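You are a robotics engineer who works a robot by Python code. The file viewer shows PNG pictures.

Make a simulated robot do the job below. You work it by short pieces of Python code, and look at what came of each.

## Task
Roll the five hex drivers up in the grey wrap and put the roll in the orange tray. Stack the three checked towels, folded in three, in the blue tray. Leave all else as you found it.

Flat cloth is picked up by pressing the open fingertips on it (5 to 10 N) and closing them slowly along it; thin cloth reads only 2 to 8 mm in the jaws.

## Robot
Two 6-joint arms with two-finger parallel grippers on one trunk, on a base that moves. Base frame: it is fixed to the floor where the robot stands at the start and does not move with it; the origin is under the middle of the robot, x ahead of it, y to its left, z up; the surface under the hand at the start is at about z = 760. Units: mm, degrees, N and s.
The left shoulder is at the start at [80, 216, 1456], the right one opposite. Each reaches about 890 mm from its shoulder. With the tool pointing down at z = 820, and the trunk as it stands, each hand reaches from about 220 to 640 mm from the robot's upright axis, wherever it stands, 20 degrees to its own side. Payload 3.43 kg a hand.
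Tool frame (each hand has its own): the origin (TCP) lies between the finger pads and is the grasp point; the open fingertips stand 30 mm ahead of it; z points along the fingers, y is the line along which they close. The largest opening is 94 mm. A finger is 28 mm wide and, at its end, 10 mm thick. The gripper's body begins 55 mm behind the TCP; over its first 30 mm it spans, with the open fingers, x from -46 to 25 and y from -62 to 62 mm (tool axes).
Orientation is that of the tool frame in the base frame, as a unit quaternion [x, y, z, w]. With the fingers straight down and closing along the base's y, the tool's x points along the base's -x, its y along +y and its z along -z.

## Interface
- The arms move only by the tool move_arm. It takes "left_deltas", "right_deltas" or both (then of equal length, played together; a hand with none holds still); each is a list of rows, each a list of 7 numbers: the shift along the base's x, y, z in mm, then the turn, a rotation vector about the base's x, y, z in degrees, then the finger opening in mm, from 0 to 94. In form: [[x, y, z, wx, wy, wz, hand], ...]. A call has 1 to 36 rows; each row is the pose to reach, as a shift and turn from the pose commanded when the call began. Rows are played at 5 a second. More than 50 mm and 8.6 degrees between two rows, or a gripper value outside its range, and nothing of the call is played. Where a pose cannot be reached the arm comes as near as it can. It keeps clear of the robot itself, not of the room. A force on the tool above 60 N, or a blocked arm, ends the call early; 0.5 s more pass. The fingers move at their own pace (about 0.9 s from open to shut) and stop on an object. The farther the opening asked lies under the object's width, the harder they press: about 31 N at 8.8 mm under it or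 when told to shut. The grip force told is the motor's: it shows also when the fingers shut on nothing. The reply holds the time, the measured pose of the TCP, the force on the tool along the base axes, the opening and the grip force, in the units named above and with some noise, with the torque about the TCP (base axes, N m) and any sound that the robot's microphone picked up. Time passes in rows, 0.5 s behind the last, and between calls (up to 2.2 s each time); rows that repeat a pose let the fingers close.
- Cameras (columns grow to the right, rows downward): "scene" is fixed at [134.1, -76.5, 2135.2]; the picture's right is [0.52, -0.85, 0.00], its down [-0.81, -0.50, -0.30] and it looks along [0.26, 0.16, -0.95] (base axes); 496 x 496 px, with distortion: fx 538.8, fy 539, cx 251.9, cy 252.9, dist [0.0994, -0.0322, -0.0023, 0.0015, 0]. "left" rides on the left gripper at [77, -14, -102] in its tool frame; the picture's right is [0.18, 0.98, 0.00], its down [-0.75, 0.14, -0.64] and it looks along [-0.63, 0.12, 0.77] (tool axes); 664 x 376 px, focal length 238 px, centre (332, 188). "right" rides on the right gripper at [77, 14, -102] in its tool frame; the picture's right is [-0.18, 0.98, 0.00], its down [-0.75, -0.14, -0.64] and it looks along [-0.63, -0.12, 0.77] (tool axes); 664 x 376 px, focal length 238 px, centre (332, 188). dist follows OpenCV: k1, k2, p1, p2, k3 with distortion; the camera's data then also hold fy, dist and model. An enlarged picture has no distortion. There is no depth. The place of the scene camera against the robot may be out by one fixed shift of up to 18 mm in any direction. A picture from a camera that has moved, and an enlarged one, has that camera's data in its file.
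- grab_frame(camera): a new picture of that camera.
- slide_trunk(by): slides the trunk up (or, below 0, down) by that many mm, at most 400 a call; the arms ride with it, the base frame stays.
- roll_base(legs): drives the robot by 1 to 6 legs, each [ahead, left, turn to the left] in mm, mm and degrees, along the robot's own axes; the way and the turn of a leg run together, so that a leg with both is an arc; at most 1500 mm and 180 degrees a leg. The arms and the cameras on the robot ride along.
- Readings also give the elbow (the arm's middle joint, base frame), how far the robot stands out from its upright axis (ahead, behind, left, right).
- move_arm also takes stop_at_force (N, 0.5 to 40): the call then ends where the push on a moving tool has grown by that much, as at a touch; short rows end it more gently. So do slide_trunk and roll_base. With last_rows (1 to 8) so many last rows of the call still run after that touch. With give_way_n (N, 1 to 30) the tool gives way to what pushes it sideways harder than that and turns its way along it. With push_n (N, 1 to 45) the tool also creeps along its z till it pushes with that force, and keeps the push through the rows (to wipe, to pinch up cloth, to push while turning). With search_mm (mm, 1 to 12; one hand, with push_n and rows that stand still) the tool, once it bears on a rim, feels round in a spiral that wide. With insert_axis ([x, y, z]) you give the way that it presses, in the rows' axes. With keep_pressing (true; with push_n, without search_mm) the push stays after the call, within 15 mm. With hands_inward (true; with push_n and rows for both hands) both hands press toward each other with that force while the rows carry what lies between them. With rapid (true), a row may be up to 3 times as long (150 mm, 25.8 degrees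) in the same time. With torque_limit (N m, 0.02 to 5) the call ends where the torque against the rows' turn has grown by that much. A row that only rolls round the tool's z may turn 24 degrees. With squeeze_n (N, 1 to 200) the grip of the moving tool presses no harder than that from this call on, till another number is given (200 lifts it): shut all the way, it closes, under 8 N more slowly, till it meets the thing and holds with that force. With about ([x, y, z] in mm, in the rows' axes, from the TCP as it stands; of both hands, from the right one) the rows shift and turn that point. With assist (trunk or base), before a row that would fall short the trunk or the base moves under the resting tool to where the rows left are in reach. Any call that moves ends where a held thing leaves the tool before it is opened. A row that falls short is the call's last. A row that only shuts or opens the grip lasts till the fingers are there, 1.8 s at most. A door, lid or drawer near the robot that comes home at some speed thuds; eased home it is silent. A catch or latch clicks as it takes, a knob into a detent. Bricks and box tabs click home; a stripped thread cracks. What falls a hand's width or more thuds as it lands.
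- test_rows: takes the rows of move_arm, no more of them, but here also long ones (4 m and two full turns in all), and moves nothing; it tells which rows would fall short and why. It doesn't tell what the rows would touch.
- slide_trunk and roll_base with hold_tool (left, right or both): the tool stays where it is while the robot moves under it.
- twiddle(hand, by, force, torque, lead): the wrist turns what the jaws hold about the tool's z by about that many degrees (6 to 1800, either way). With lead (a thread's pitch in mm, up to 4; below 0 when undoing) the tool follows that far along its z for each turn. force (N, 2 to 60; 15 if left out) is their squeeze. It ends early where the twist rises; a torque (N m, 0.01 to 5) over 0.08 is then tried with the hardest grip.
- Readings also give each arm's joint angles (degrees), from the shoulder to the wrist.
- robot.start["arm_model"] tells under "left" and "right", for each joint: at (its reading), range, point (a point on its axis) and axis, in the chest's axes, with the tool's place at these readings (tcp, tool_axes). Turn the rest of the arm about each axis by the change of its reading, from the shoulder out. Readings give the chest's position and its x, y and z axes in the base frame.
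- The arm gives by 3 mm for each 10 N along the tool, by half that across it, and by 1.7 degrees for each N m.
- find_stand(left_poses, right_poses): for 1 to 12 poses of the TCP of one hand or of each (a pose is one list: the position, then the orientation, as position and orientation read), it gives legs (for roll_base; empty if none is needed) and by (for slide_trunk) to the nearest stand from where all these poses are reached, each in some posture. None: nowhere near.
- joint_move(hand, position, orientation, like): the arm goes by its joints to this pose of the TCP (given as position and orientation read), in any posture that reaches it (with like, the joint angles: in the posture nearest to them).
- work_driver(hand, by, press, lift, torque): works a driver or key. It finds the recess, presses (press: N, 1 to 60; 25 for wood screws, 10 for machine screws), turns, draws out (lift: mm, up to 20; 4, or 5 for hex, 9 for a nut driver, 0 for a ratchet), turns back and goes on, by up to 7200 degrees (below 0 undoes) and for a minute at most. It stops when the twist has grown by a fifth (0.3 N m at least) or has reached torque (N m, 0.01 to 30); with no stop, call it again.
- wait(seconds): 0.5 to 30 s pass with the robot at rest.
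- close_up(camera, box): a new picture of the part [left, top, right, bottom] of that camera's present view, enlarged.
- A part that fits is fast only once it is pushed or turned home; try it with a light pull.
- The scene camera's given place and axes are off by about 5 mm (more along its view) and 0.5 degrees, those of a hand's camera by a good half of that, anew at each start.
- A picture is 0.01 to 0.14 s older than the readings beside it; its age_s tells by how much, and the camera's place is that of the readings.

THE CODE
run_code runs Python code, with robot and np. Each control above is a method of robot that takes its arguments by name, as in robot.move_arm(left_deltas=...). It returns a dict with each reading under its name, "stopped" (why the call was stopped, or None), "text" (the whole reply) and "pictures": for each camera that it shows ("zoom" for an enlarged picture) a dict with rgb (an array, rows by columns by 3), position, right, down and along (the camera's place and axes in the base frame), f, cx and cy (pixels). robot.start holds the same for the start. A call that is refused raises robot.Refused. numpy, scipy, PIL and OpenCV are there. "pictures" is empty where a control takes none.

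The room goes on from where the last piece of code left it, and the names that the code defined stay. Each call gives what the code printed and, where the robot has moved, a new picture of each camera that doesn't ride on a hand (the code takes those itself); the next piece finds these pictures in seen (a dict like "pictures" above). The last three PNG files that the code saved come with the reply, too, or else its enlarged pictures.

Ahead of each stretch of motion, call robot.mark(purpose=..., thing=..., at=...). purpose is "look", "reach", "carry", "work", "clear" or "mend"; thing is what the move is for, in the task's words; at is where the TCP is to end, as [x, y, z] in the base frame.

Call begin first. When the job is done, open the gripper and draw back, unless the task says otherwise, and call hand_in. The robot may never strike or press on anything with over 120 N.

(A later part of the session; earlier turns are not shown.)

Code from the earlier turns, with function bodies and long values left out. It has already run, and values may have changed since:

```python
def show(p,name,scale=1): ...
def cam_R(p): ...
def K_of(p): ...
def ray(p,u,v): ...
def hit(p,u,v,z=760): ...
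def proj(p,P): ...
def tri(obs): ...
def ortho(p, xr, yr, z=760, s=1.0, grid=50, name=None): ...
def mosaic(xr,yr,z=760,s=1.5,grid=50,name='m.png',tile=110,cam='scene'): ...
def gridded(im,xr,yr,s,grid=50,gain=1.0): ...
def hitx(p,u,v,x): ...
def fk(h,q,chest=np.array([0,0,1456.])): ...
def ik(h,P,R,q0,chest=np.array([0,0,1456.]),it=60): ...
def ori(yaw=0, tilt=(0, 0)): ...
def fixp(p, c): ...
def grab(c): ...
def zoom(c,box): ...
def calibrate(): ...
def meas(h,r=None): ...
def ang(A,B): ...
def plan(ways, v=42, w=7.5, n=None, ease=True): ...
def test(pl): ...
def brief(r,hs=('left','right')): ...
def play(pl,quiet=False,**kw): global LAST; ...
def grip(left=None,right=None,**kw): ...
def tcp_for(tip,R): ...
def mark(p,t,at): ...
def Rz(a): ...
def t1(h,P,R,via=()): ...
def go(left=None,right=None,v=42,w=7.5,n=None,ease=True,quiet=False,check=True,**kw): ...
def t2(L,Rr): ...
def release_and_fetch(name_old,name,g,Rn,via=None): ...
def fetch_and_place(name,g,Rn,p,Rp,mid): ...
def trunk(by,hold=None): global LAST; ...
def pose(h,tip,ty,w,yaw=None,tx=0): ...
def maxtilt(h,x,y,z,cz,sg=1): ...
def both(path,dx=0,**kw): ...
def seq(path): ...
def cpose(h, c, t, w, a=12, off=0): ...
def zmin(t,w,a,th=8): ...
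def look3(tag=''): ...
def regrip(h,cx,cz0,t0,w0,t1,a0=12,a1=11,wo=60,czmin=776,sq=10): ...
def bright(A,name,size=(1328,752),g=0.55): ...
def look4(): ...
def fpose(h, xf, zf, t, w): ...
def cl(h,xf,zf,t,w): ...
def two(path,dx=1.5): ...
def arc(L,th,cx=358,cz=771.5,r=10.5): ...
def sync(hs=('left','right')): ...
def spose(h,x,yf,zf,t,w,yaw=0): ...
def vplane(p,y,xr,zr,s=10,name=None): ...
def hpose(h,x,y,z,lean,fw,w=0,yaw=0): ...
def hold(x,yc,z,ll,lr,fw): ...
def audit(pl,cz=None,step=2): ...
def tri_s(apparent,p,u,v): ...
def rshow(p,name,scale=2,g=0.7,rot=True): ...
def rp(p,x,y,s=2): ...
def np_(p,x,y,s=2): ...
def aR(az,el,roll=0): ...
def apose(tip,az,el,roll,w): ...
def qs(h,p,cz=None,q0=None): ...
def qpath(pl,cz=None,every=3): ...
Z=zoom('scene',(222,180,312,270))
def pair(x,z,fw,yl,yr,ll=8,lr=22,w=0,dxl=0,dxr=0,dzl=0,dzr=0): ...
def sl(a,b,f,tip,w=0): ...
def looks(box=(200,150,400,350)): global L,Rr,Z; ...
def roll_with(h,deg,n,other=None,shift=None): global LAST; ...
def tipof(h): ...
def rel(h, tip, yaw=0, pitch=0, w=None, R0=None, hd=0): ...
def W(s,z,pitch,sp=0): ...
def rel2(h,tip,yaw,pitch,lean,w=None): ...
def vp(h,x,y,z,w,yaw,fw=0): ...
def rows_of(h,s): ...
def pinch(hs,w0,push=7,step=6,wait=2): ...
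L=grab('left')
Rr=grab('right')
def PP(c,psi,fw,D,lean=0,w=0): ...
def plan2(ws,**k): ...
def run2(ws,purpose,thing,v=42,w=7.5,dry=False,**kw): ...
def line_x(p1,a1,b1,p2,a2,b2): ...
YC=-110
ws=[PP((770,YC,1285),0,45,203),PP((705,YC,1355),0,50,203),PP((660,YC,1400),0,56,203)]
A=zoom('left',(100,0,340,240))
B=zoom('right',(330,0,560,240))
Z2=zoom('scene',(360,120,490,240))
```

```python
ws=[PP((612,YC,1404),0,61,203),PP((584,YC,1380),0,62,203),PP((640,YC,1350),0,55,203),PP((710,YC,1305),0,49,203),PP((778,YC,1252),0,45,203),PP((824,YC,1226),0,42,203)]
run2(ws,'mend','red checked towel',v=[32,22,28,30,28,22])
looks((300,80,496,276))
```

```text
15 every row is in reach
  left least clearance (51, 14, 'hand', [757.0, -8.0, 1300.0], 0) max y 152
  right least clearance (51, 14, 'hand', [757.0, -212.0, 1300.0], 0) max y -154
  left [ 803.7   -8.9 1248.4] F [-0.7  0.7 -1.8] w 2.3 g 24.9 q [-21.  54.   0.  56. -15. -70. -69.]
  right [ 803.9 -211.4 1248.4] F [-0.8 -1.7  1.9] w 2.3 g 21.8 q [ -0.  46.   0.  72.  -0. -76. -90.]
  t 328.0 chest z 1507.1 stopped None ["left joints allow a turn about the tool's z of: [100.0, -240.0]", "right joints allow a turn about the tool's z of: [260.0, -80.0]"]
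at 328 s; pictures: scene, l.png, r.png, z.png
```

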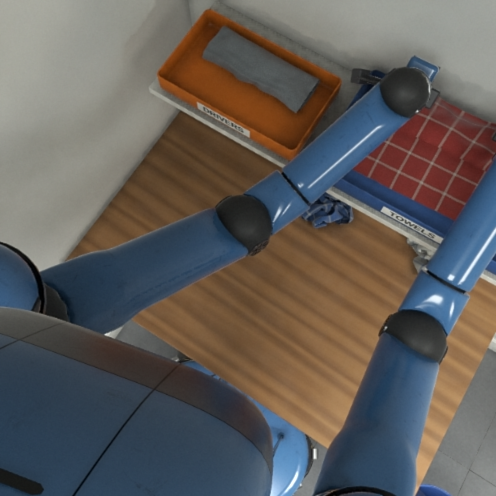

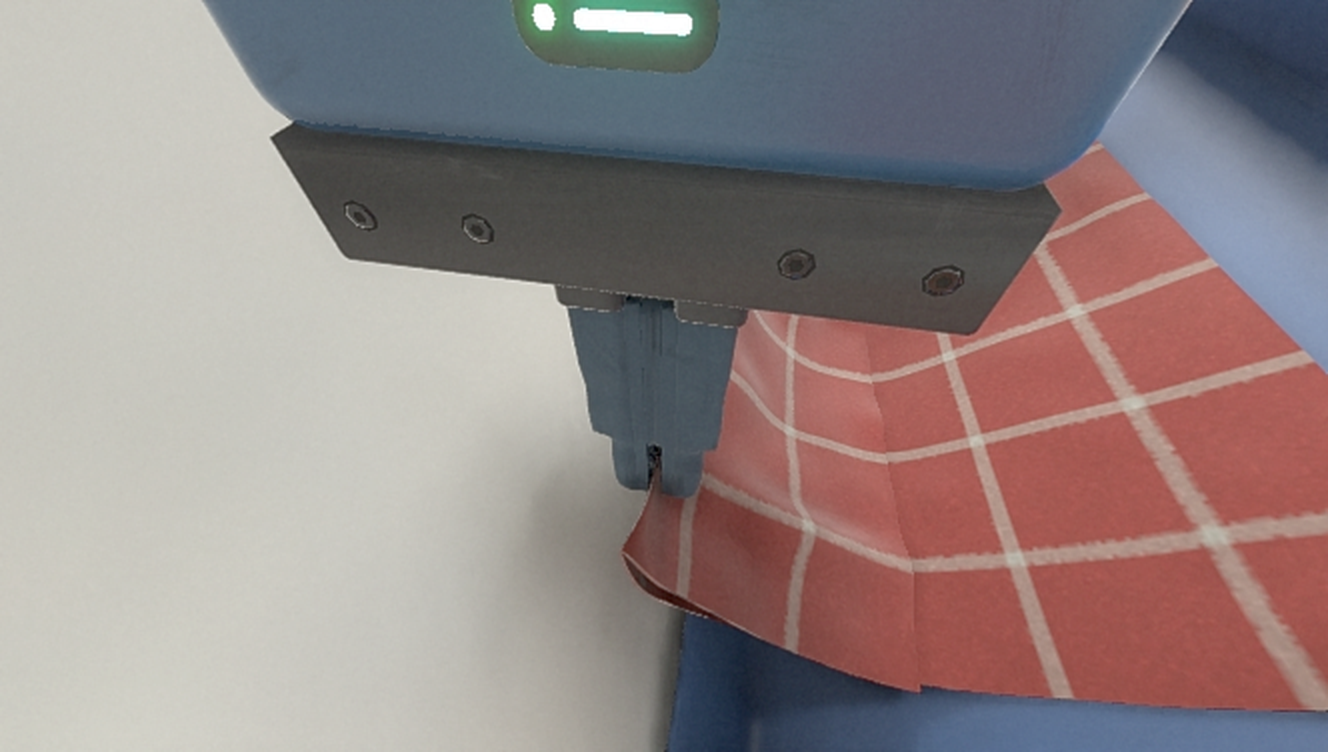

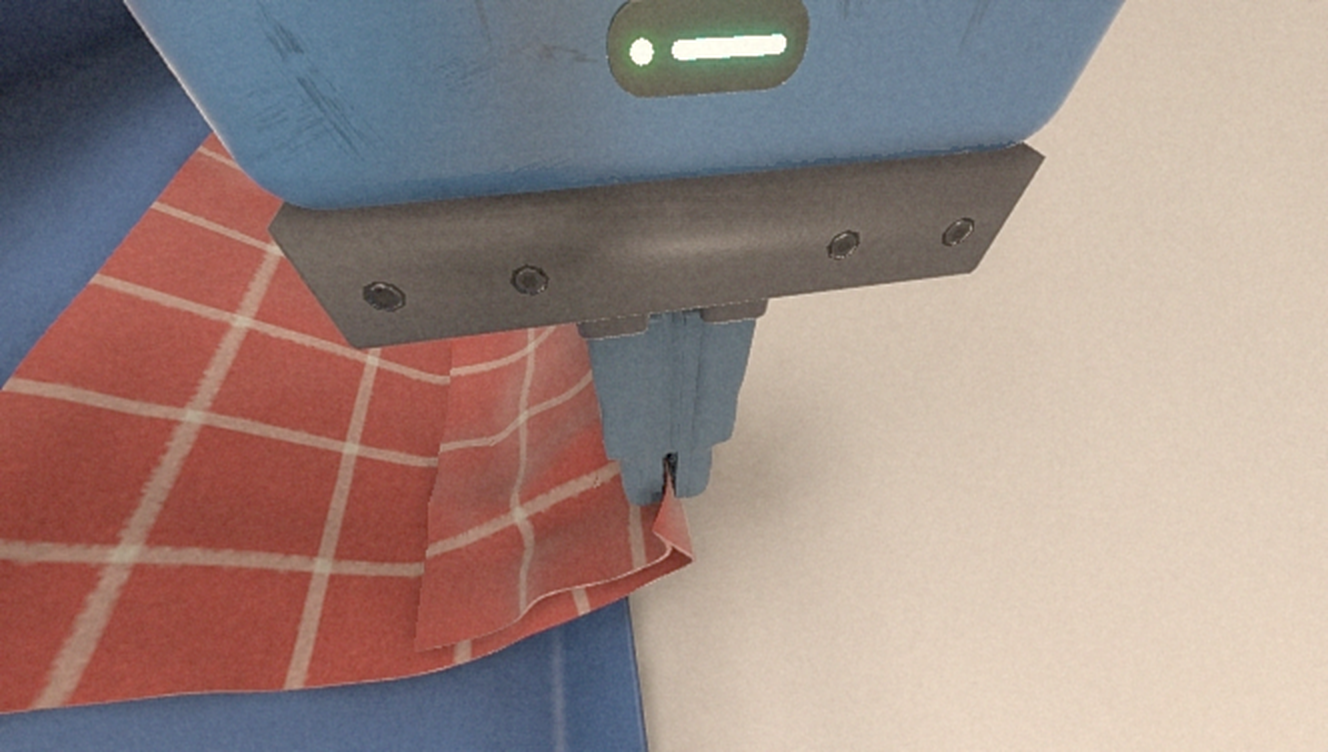

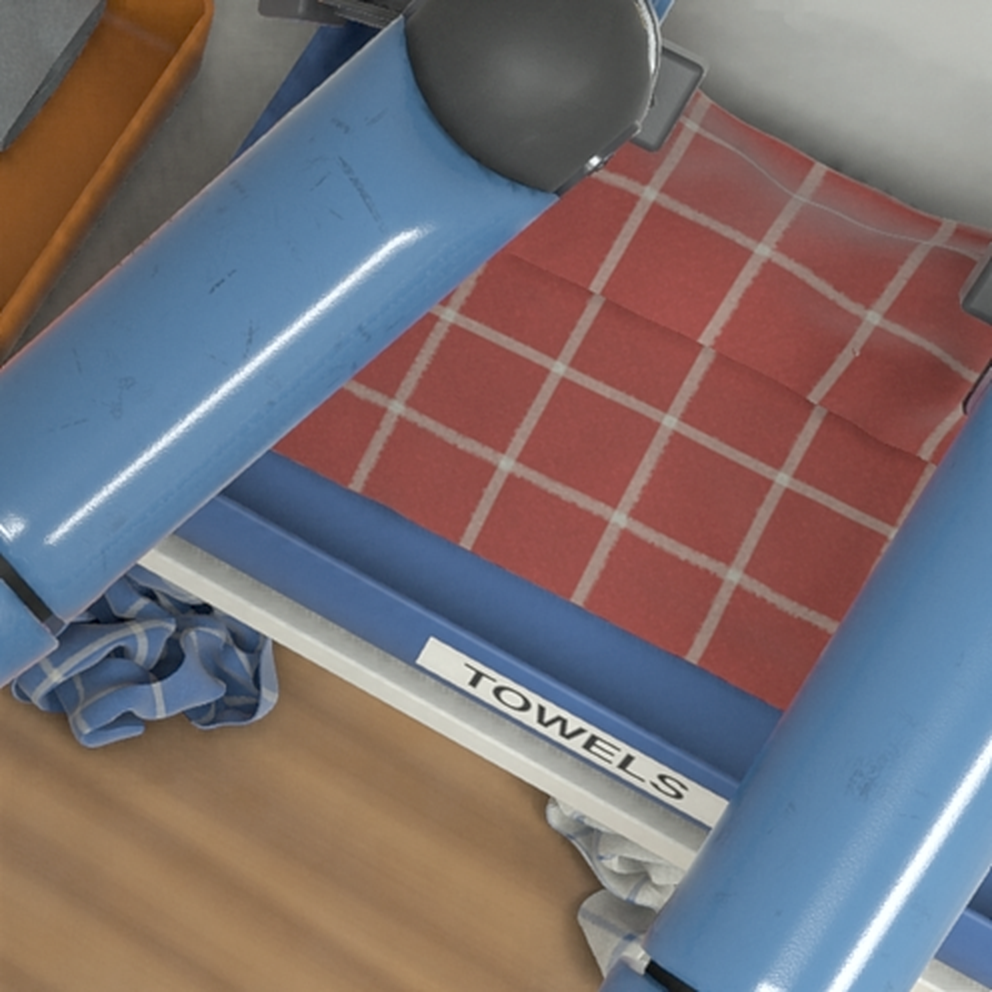

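```python
for q in[(275,453),(355,492),(465,547),(577,603),(692,662),(780,708)]: print(hit(*np_(Z,*q),1114))
ws=[PP((790,YC,1210),0,41,203),PP((745,YC,1178),0,38,203),PP((700,YC,1142),0,35,203)]
run2(ws,'work','red checked towel',v=[22,24,22])
looks((300,80,496,276))
```

```text
[ 666.4   19.3 1114. ]
[ 668.1  -16.6 1114. ]
[ 669.9  -65.6 1114. ]
[ 671.6 -114.9 1114. ]
[ 672.9 -165.1 1114. ]
[ 673.5 -203.2 1114. ]
8 every row is in reach
  left least clearance (2, 7, 'hand', [643.0, -9.0, 1224.0], 1120) max y 166
  right least clearance (2, 7, 'hand', [643.0, -212.0, 1224.0], 1120) max y -154
  left [ 682.2   -8.9 1167.3] F [ 1.6  1.1 -0.6] w 2.3 g 24.6 q [-25.  34.   0.  83. -14. -84. -68.]
  right [ 683.4 -211.5 1167.1] F [-0.7 -1.1  1.4] w 2.3 g 21.1 q [ -0.  26.   0.  95.  -0. -86. -90.]
  t 330.1 chest z 1507.1 stopped None ["left joints allow a turn about the tool's z of: [100.0, -240.0]", "right joints allow a turn about the tool's z of: [260.0, -80.0]"]
at 330 s; pictures: scene, l.png, r.png, z.png
```

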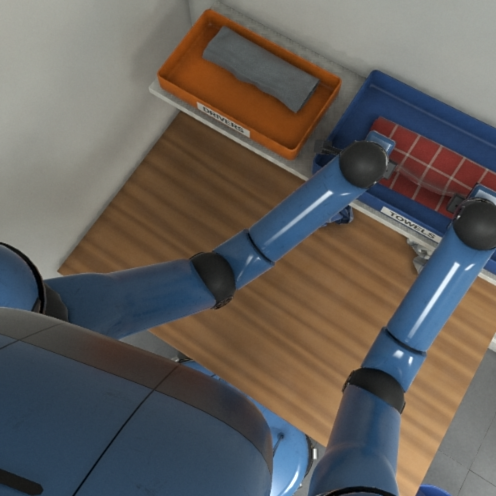

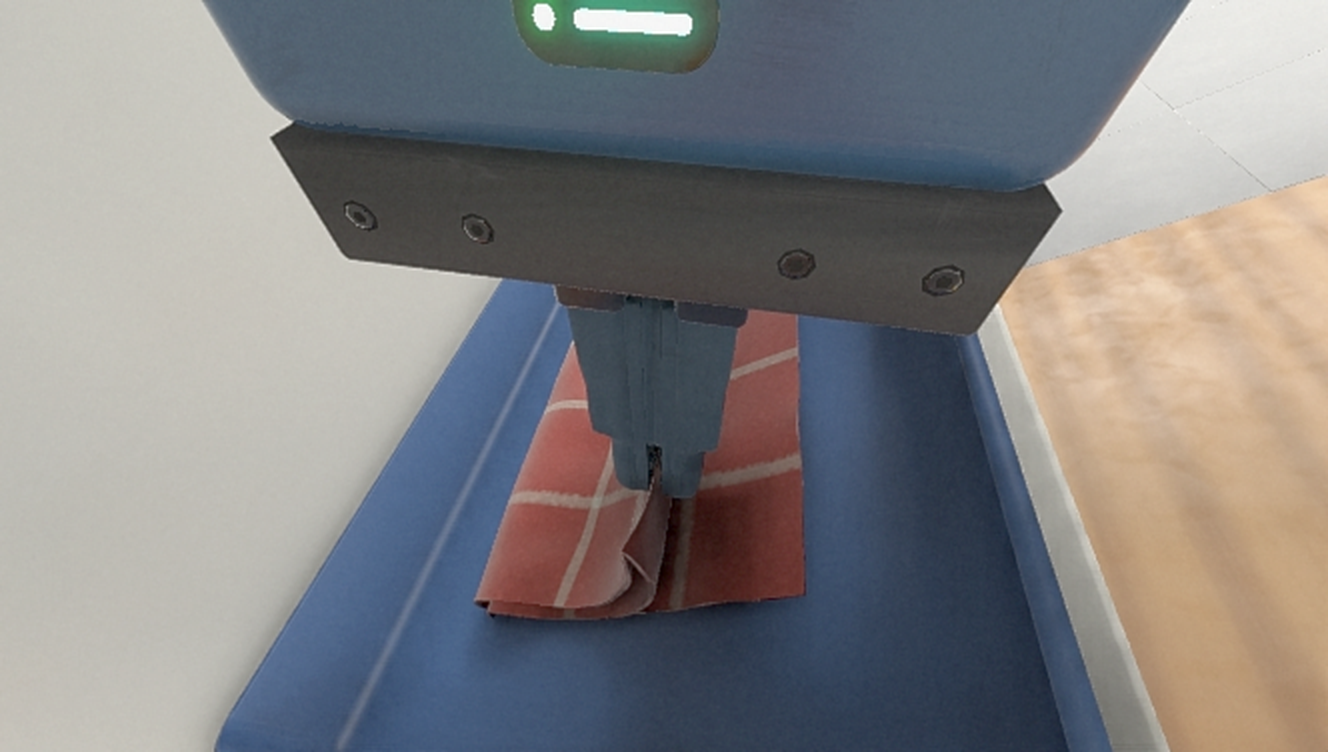

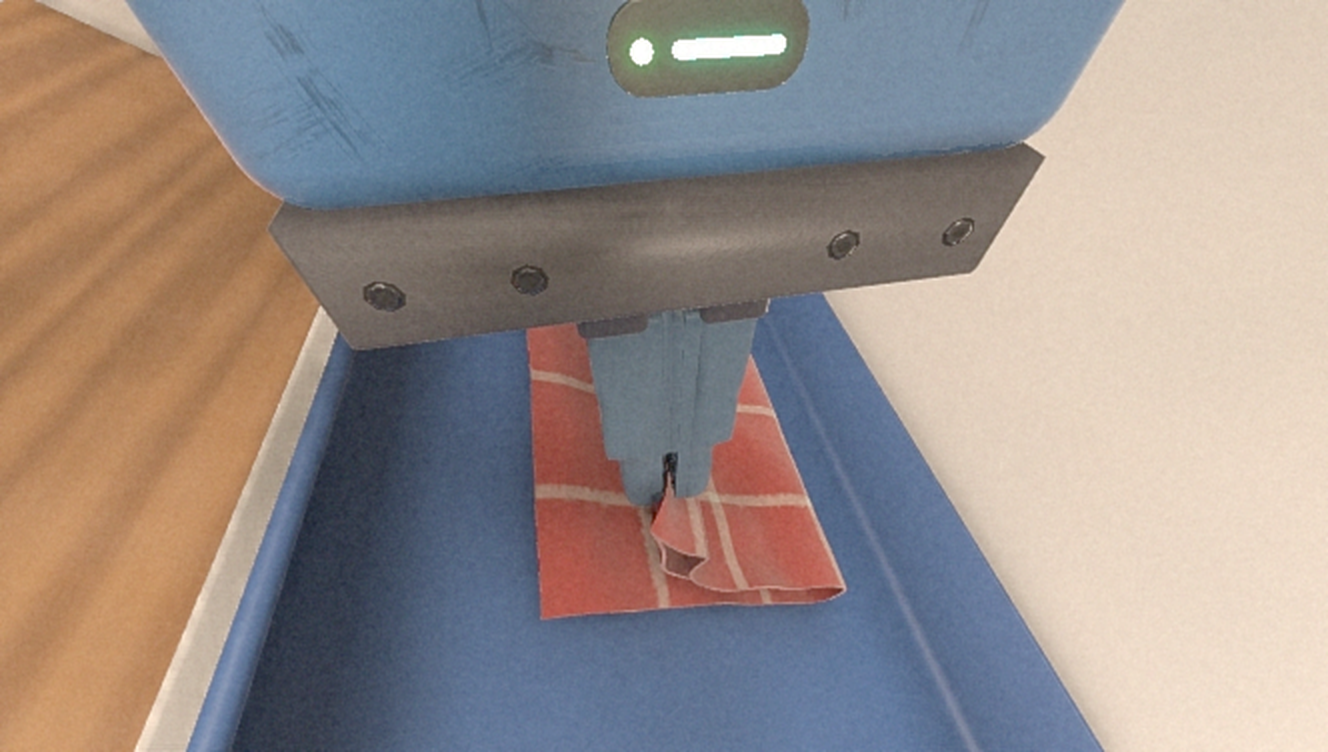

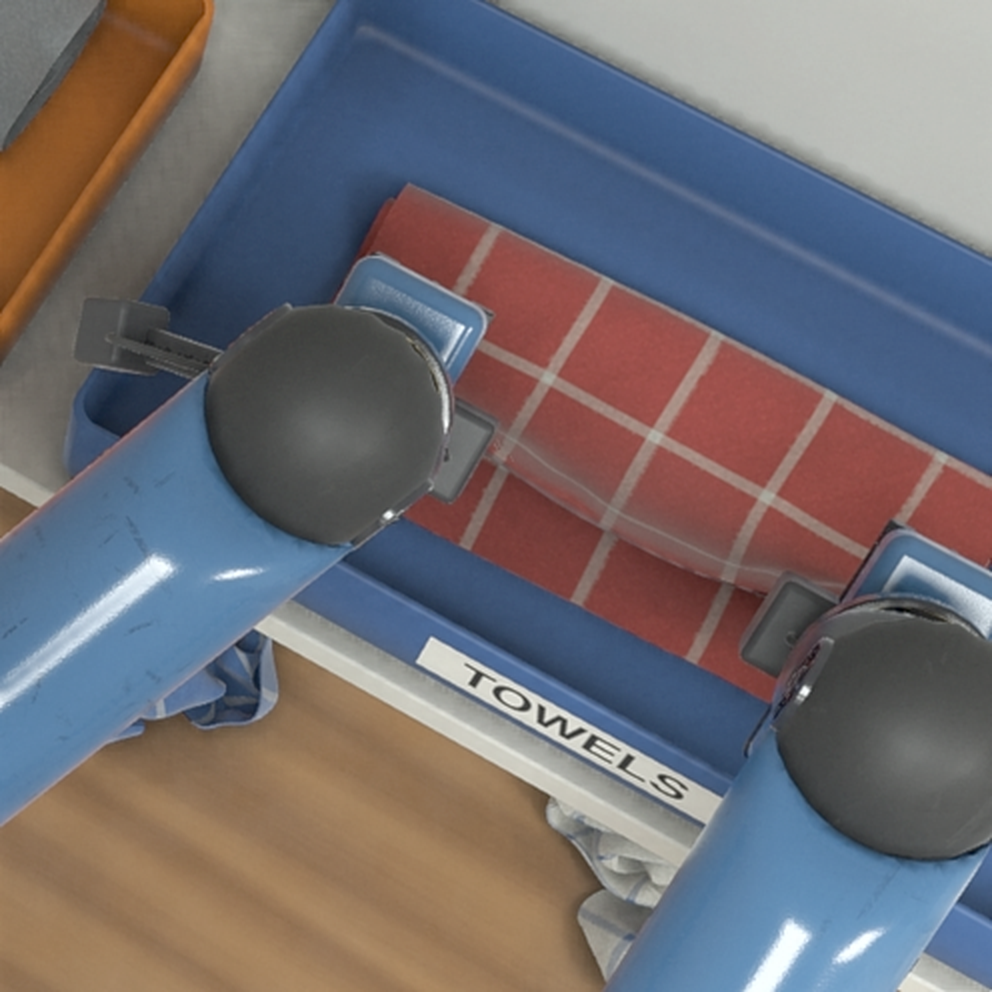

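```python
for q in[(410,184),(610,280),(835,395),(985,478)]: print(hit(*np_(Z,*q),1121))
ws=[PP((689,YC,1133),0,35,203),PP((682,YC,1125),0,35,203)]
run2(ws,'work','red checked towel',v=[10,8],stop_at_force=10)
A=zoom('left',(220,30,440,190)); rshow(A,'l.png',2,0.7)
B=zoom('right',(220,30,440,190)); rshow(B,'r.png',2,0.7)
Z=zoom('scene',(340,100,496,256)); rshow(Z,'z.png',2,0.75,False)
```

```text
[ 801.1   30.1 1121. ]
[ 804.4  -61.1 1121. ]
[ 805.1 -162.4 1121. ]
[ 802.9 -229.5 1121. ]
4 every row is in reach
  left least clearance (-20, 3, 'hand', [625.0, -9.0, 1207.0], 1120) max y 170
  right least clearance (-20, 3, 'hand', [625.0, -212.0, 1207.0], 1120) max y -154
  left [ 664.    -8.4 1149.5] F [ 0.6  2.  -0.5] w 2.3 g 24.8 q [-26.  30.   0.  86. -15. -84. -67.]
  right [ 665.  -211.5 1150. ] F [-0.1 -0.4  2.3] w 2.3 g 21.5 q [ -0.  23.   0.  98.  -0. -85. -90.]
  t 331.7 chest z 1507.1 stopped None ["left joints allow a turn about the tool's z of: [100.0, -240.0]", "right joints allow a turn about the tool's z of: [260.0, -80.0]"]
at 332 s; pictures: scene, l.png, r.png, z.png
```

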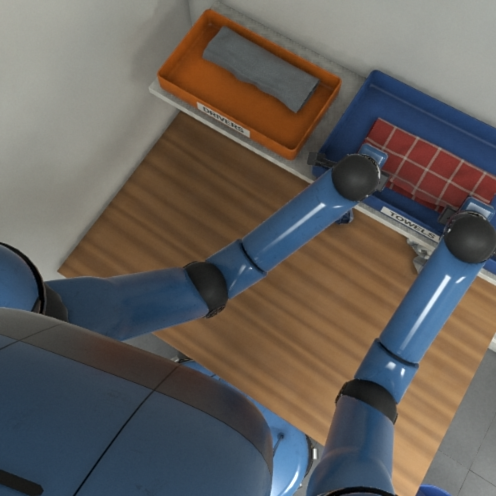

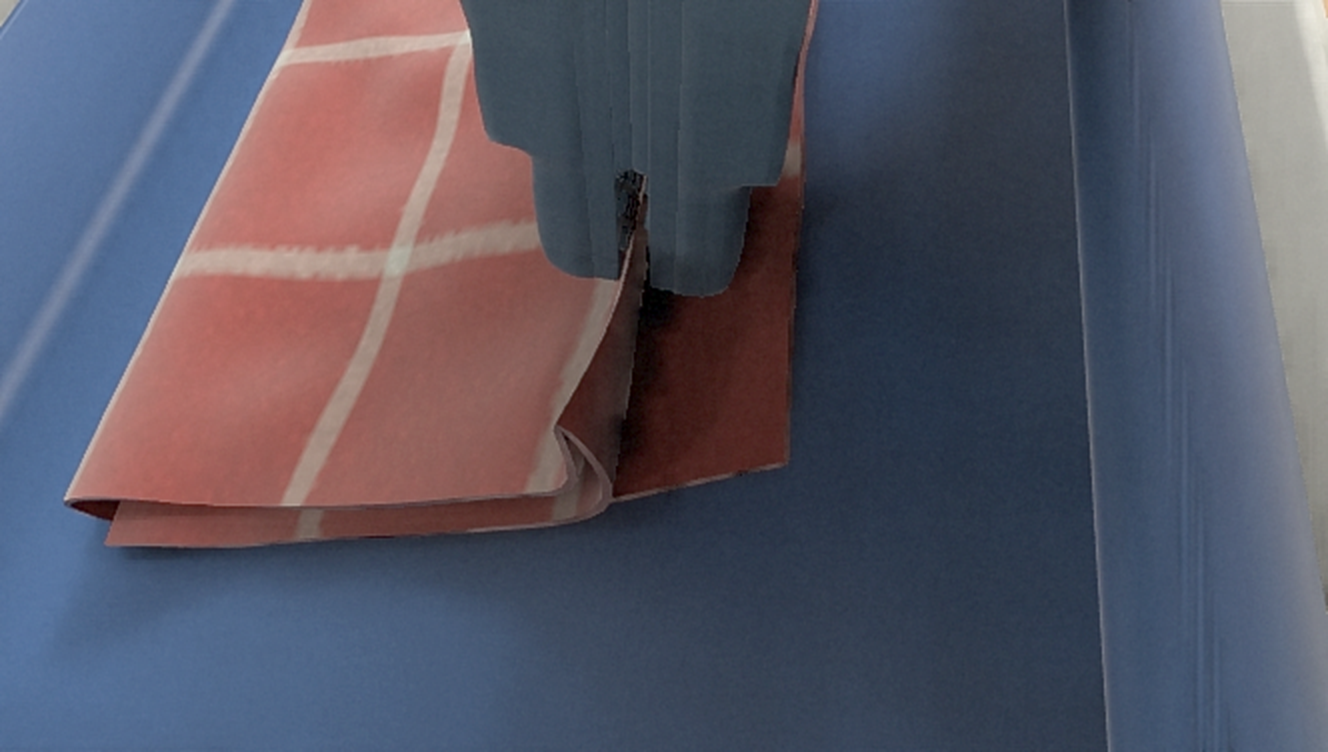

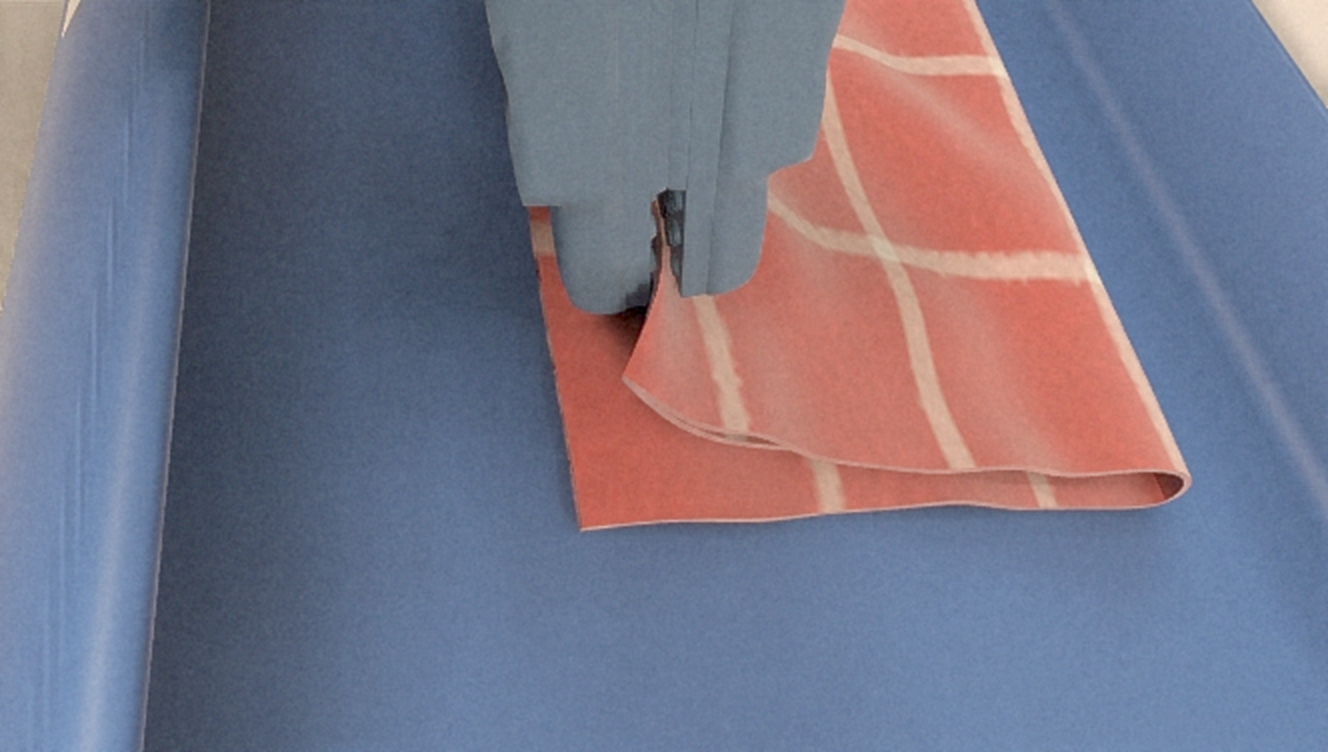

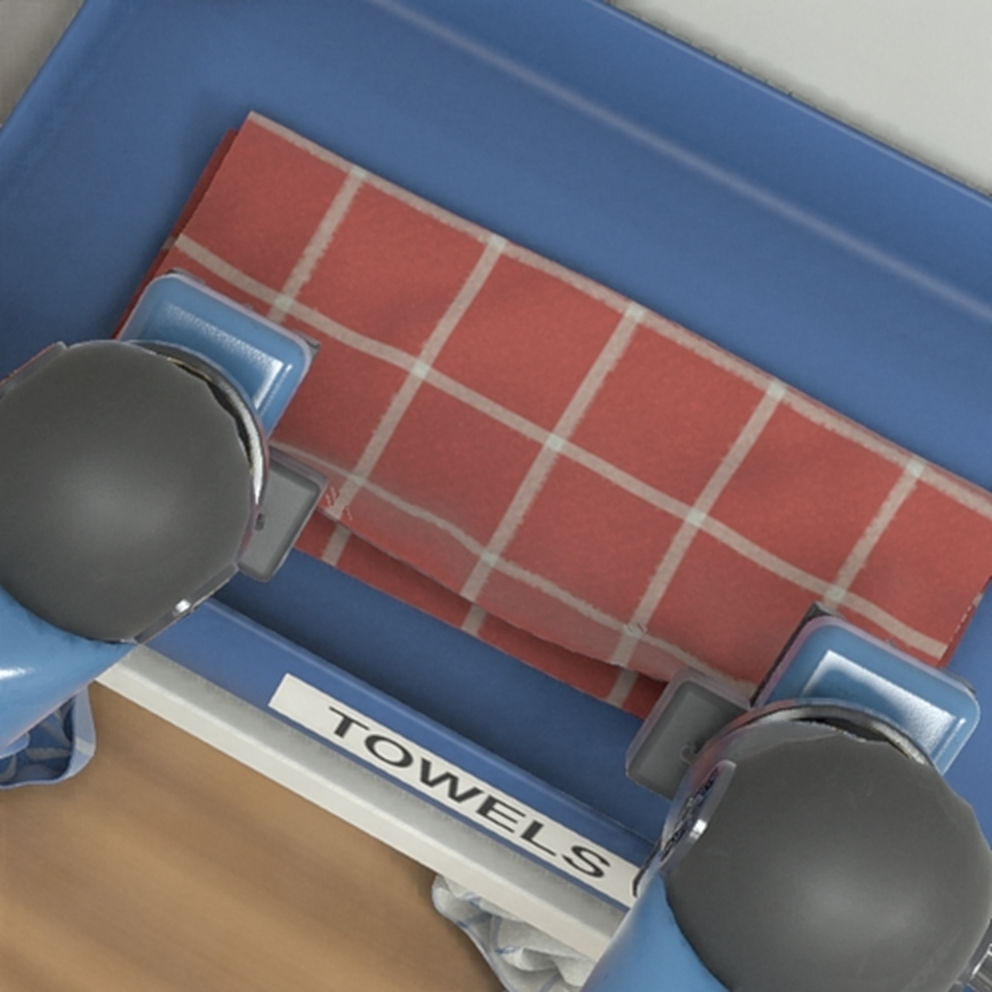

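```python
ws=[PP((683,YC,1126),0,35,203,w=15),PP((683,YC,1126),0,35,203,w=15),PP((668,YC,1152),0,34,203,w=16),PP((625,YC,1195),0,36,215,w=24),PP((545,YC,1195),0,36,240,w=36)]
run2(ws,'clear','red checked towel',v=[20,20,18,35,42])
m=mosaic((590,880),(-330,120),1120,s=2.5,grid=50,name='m.png')
L=grab('left'); rshow(L,'l.png',2,0.7)
Rr=grab('right'); rshow(Rr,'r.png',2,0.7)
```

```text
8 every row is in reach
  left least clearance (-18, 0, 'hand', [626.0, -8.0, 1208.0], 1120) max y 186
  right least clearance (-18, 0, 'hand', [626.0, -212.0, 1208.0], 1120) max y -154
  left [ 524.4   10.3 1219.9] F [ 1.   1.6 -1. ] w 36.1 g 0.1 q [ -32.   18.    0.  121.  -19. -106.  -68.]
  right [ 525.4 -229.3 1219.7] F [-0.3 -2.2  1.2] w 36.4 g 0.1 q [   2.   10.    0.  132.    2. -106.  -92.]
  t 334.5 chest z 1507.1 stopped None ["left joints allow a turn about the tool's z of: [100.0, -240.0]", "right joints allow a turn about the tool's z of: [260.0, -80.0]"]
at 335 s; pictures: scene, m.png, l.png, r.png
```

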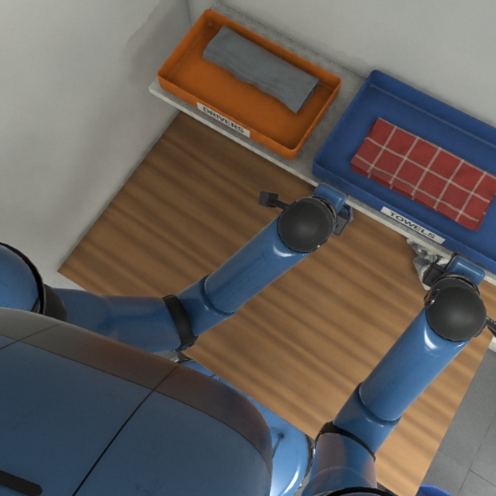

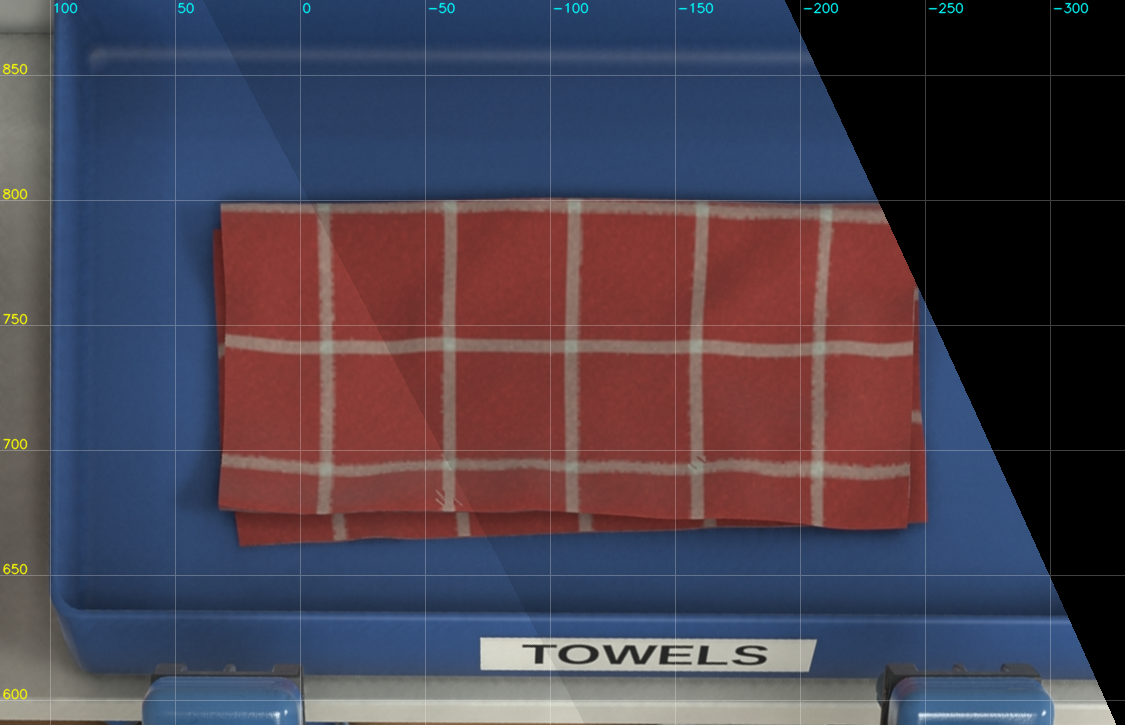

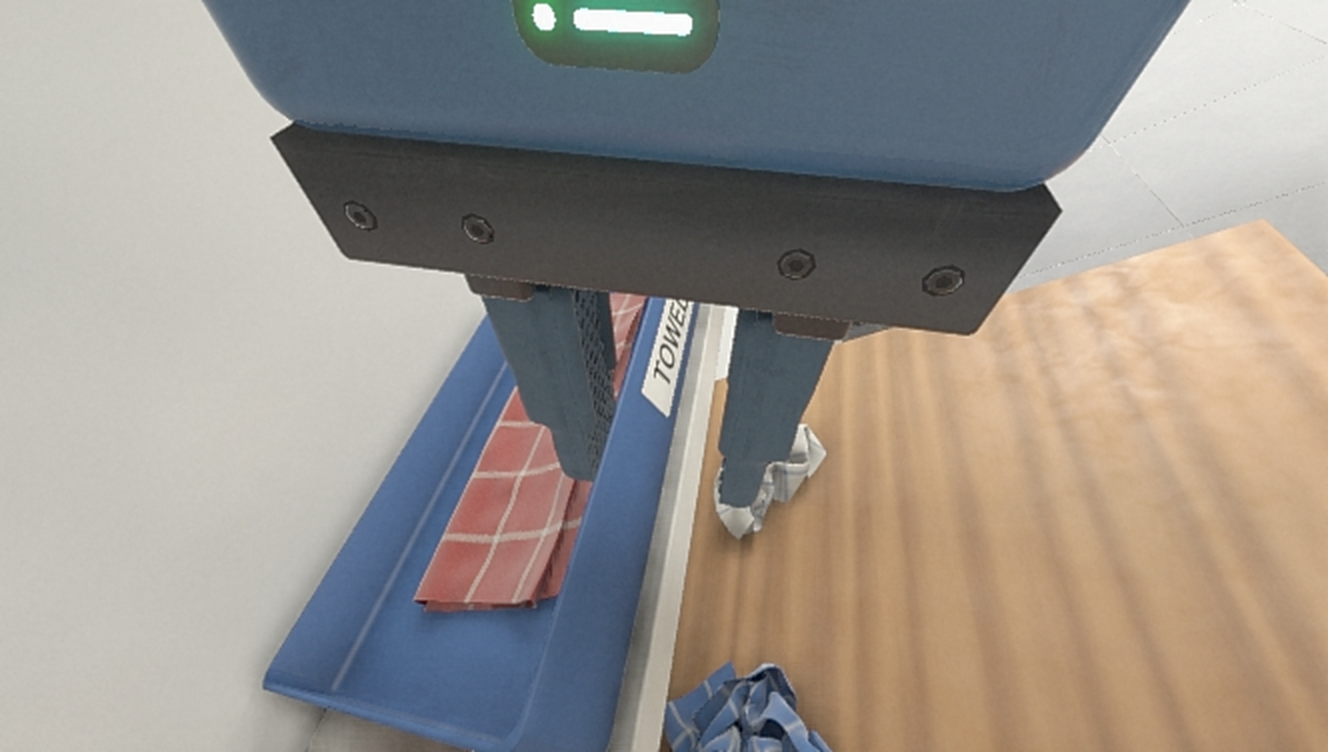

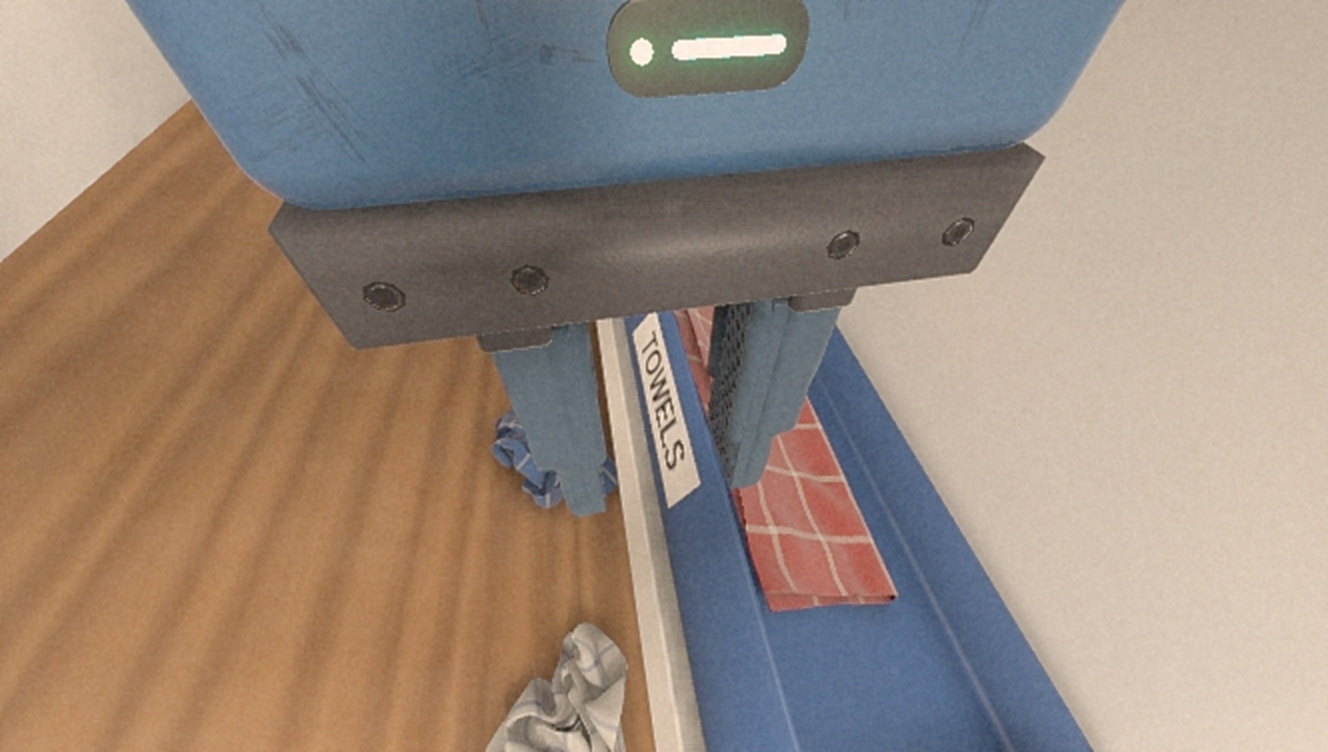

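```python
wl=[hpose('left',525,50,1110,0,32,36,-90),hpose('left',535,90,985,0,30,36,-85)]
wr=[hpose('right',525,-250,1110,0,32,36,85),hpose('right',545,-280,985,0,30,36,70)]
pl=plan({'left':wl,'right':wr}); print(test(pl)); audit(pl)
mark('reach','white checked towel',wr[-1][0]+[0,0,-80])
play(pl); trunk(-80)
L=grab('left'); rshow(L,'l.png',2,0.7)
Rr=grab('right'); rshow(Rr,'r.png',2,0.7)
```

```text
every row is in reach
  left least clearance (59, 6, 'hand', [485.0, 90.0, 1072.0], 1100) max y 248
  right least clearance (49, 6, 'hand', [495.0, -280.0, 1072.0], 1100) max y -172
  left [ 519.5   89.4 1010.7] F [ 0.1  0.8 -1.4] w 36.1 g 0.0 q [-20.   1.   0. 103. -10. -76. -65.]
  right [ 530.8 -279.8 1011. ] F [-1.5 -1.2  1.7] w 36.4 g 0.1 q [ 10.  -0.   0. 105.   6. -75. -80.]
  t 337.1 chest z 1507.1 stopped None ["left joints allow a turn about the tool's z of: [100.0, -230.0]", "right joints allow a turn about the tool's z of: [250.0, -90.0]"]
  left [519.5  89.8 931.8] F [ 1.   1.  -0.8] w 36.1 g 0.0 q [-20.   1.   0. 104. -10. -76. -65.]
  right [ 530.3 -279.6  931.9] F [-0.7 -1.6  1.2] w 36.4 g 0.1 q [ 10.  -0.   0. 105.   6. -75. -80.]
  t 338.7 chest z 1427.6 stopped None []
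at 339 s; pictures: scene, l.png, r.png
```

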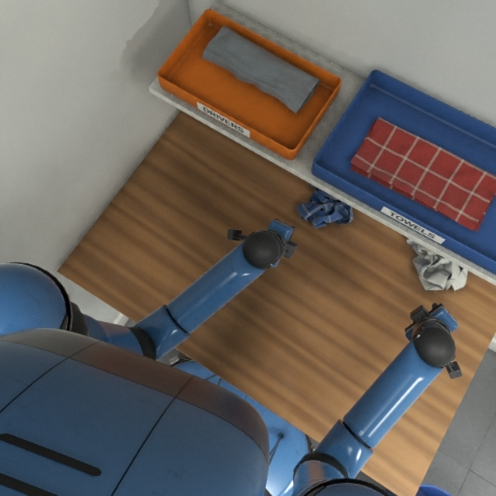

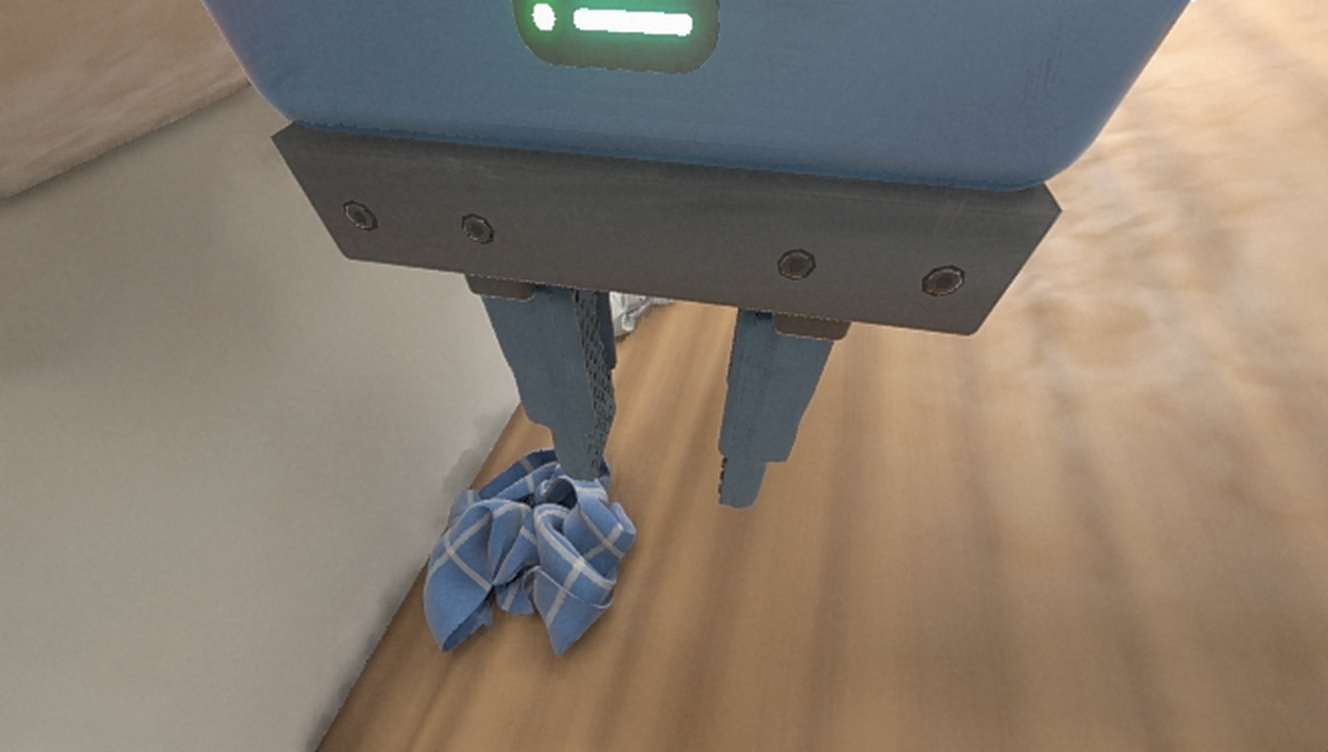

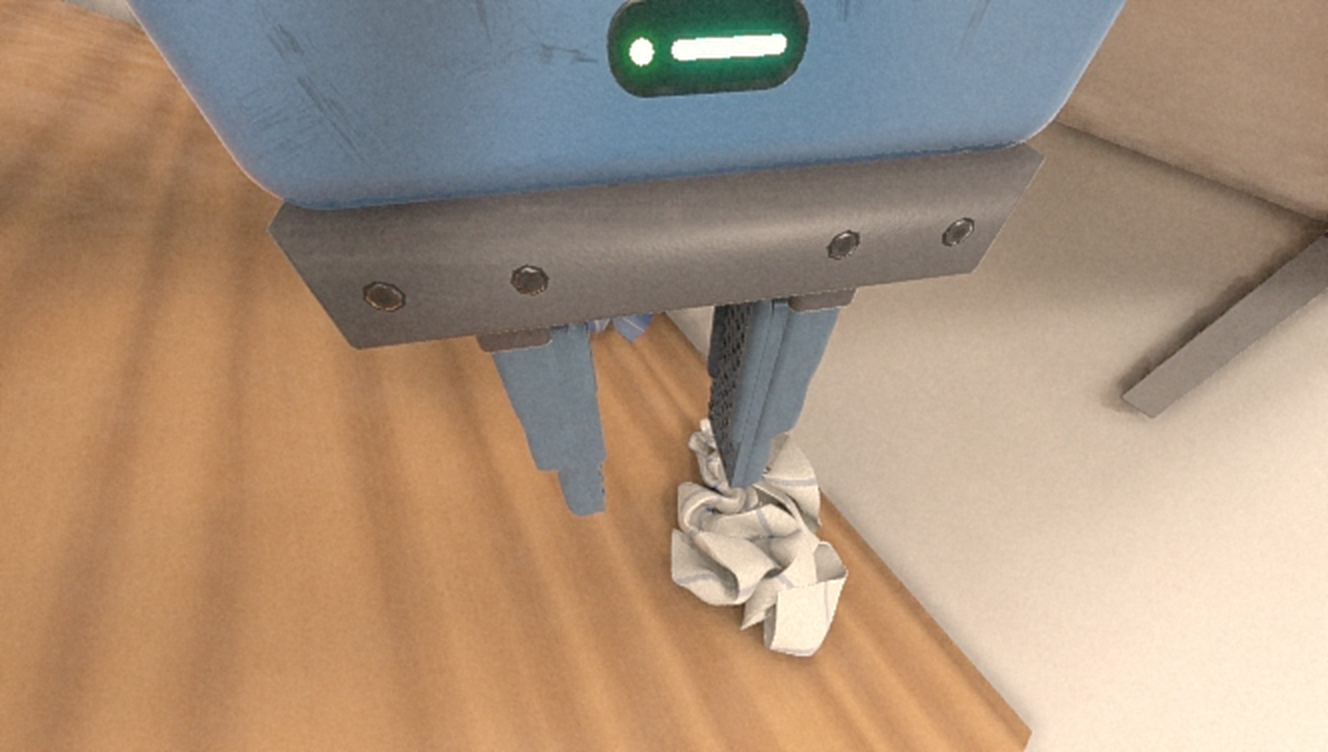

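```python
A=zoom('right',(232,42,335,170)); rshow(A,'a.png',2,1.3)
SA=zoom('scene',(398,230,478,300)); rshow(SA,'b.png',2,1.1,False)
B=zoom('left',(340,42,460,158)); rshow(B,'c.png',2,0.7)
```

```text
at 339 s; pictures: a.png, b.png, c.png
```

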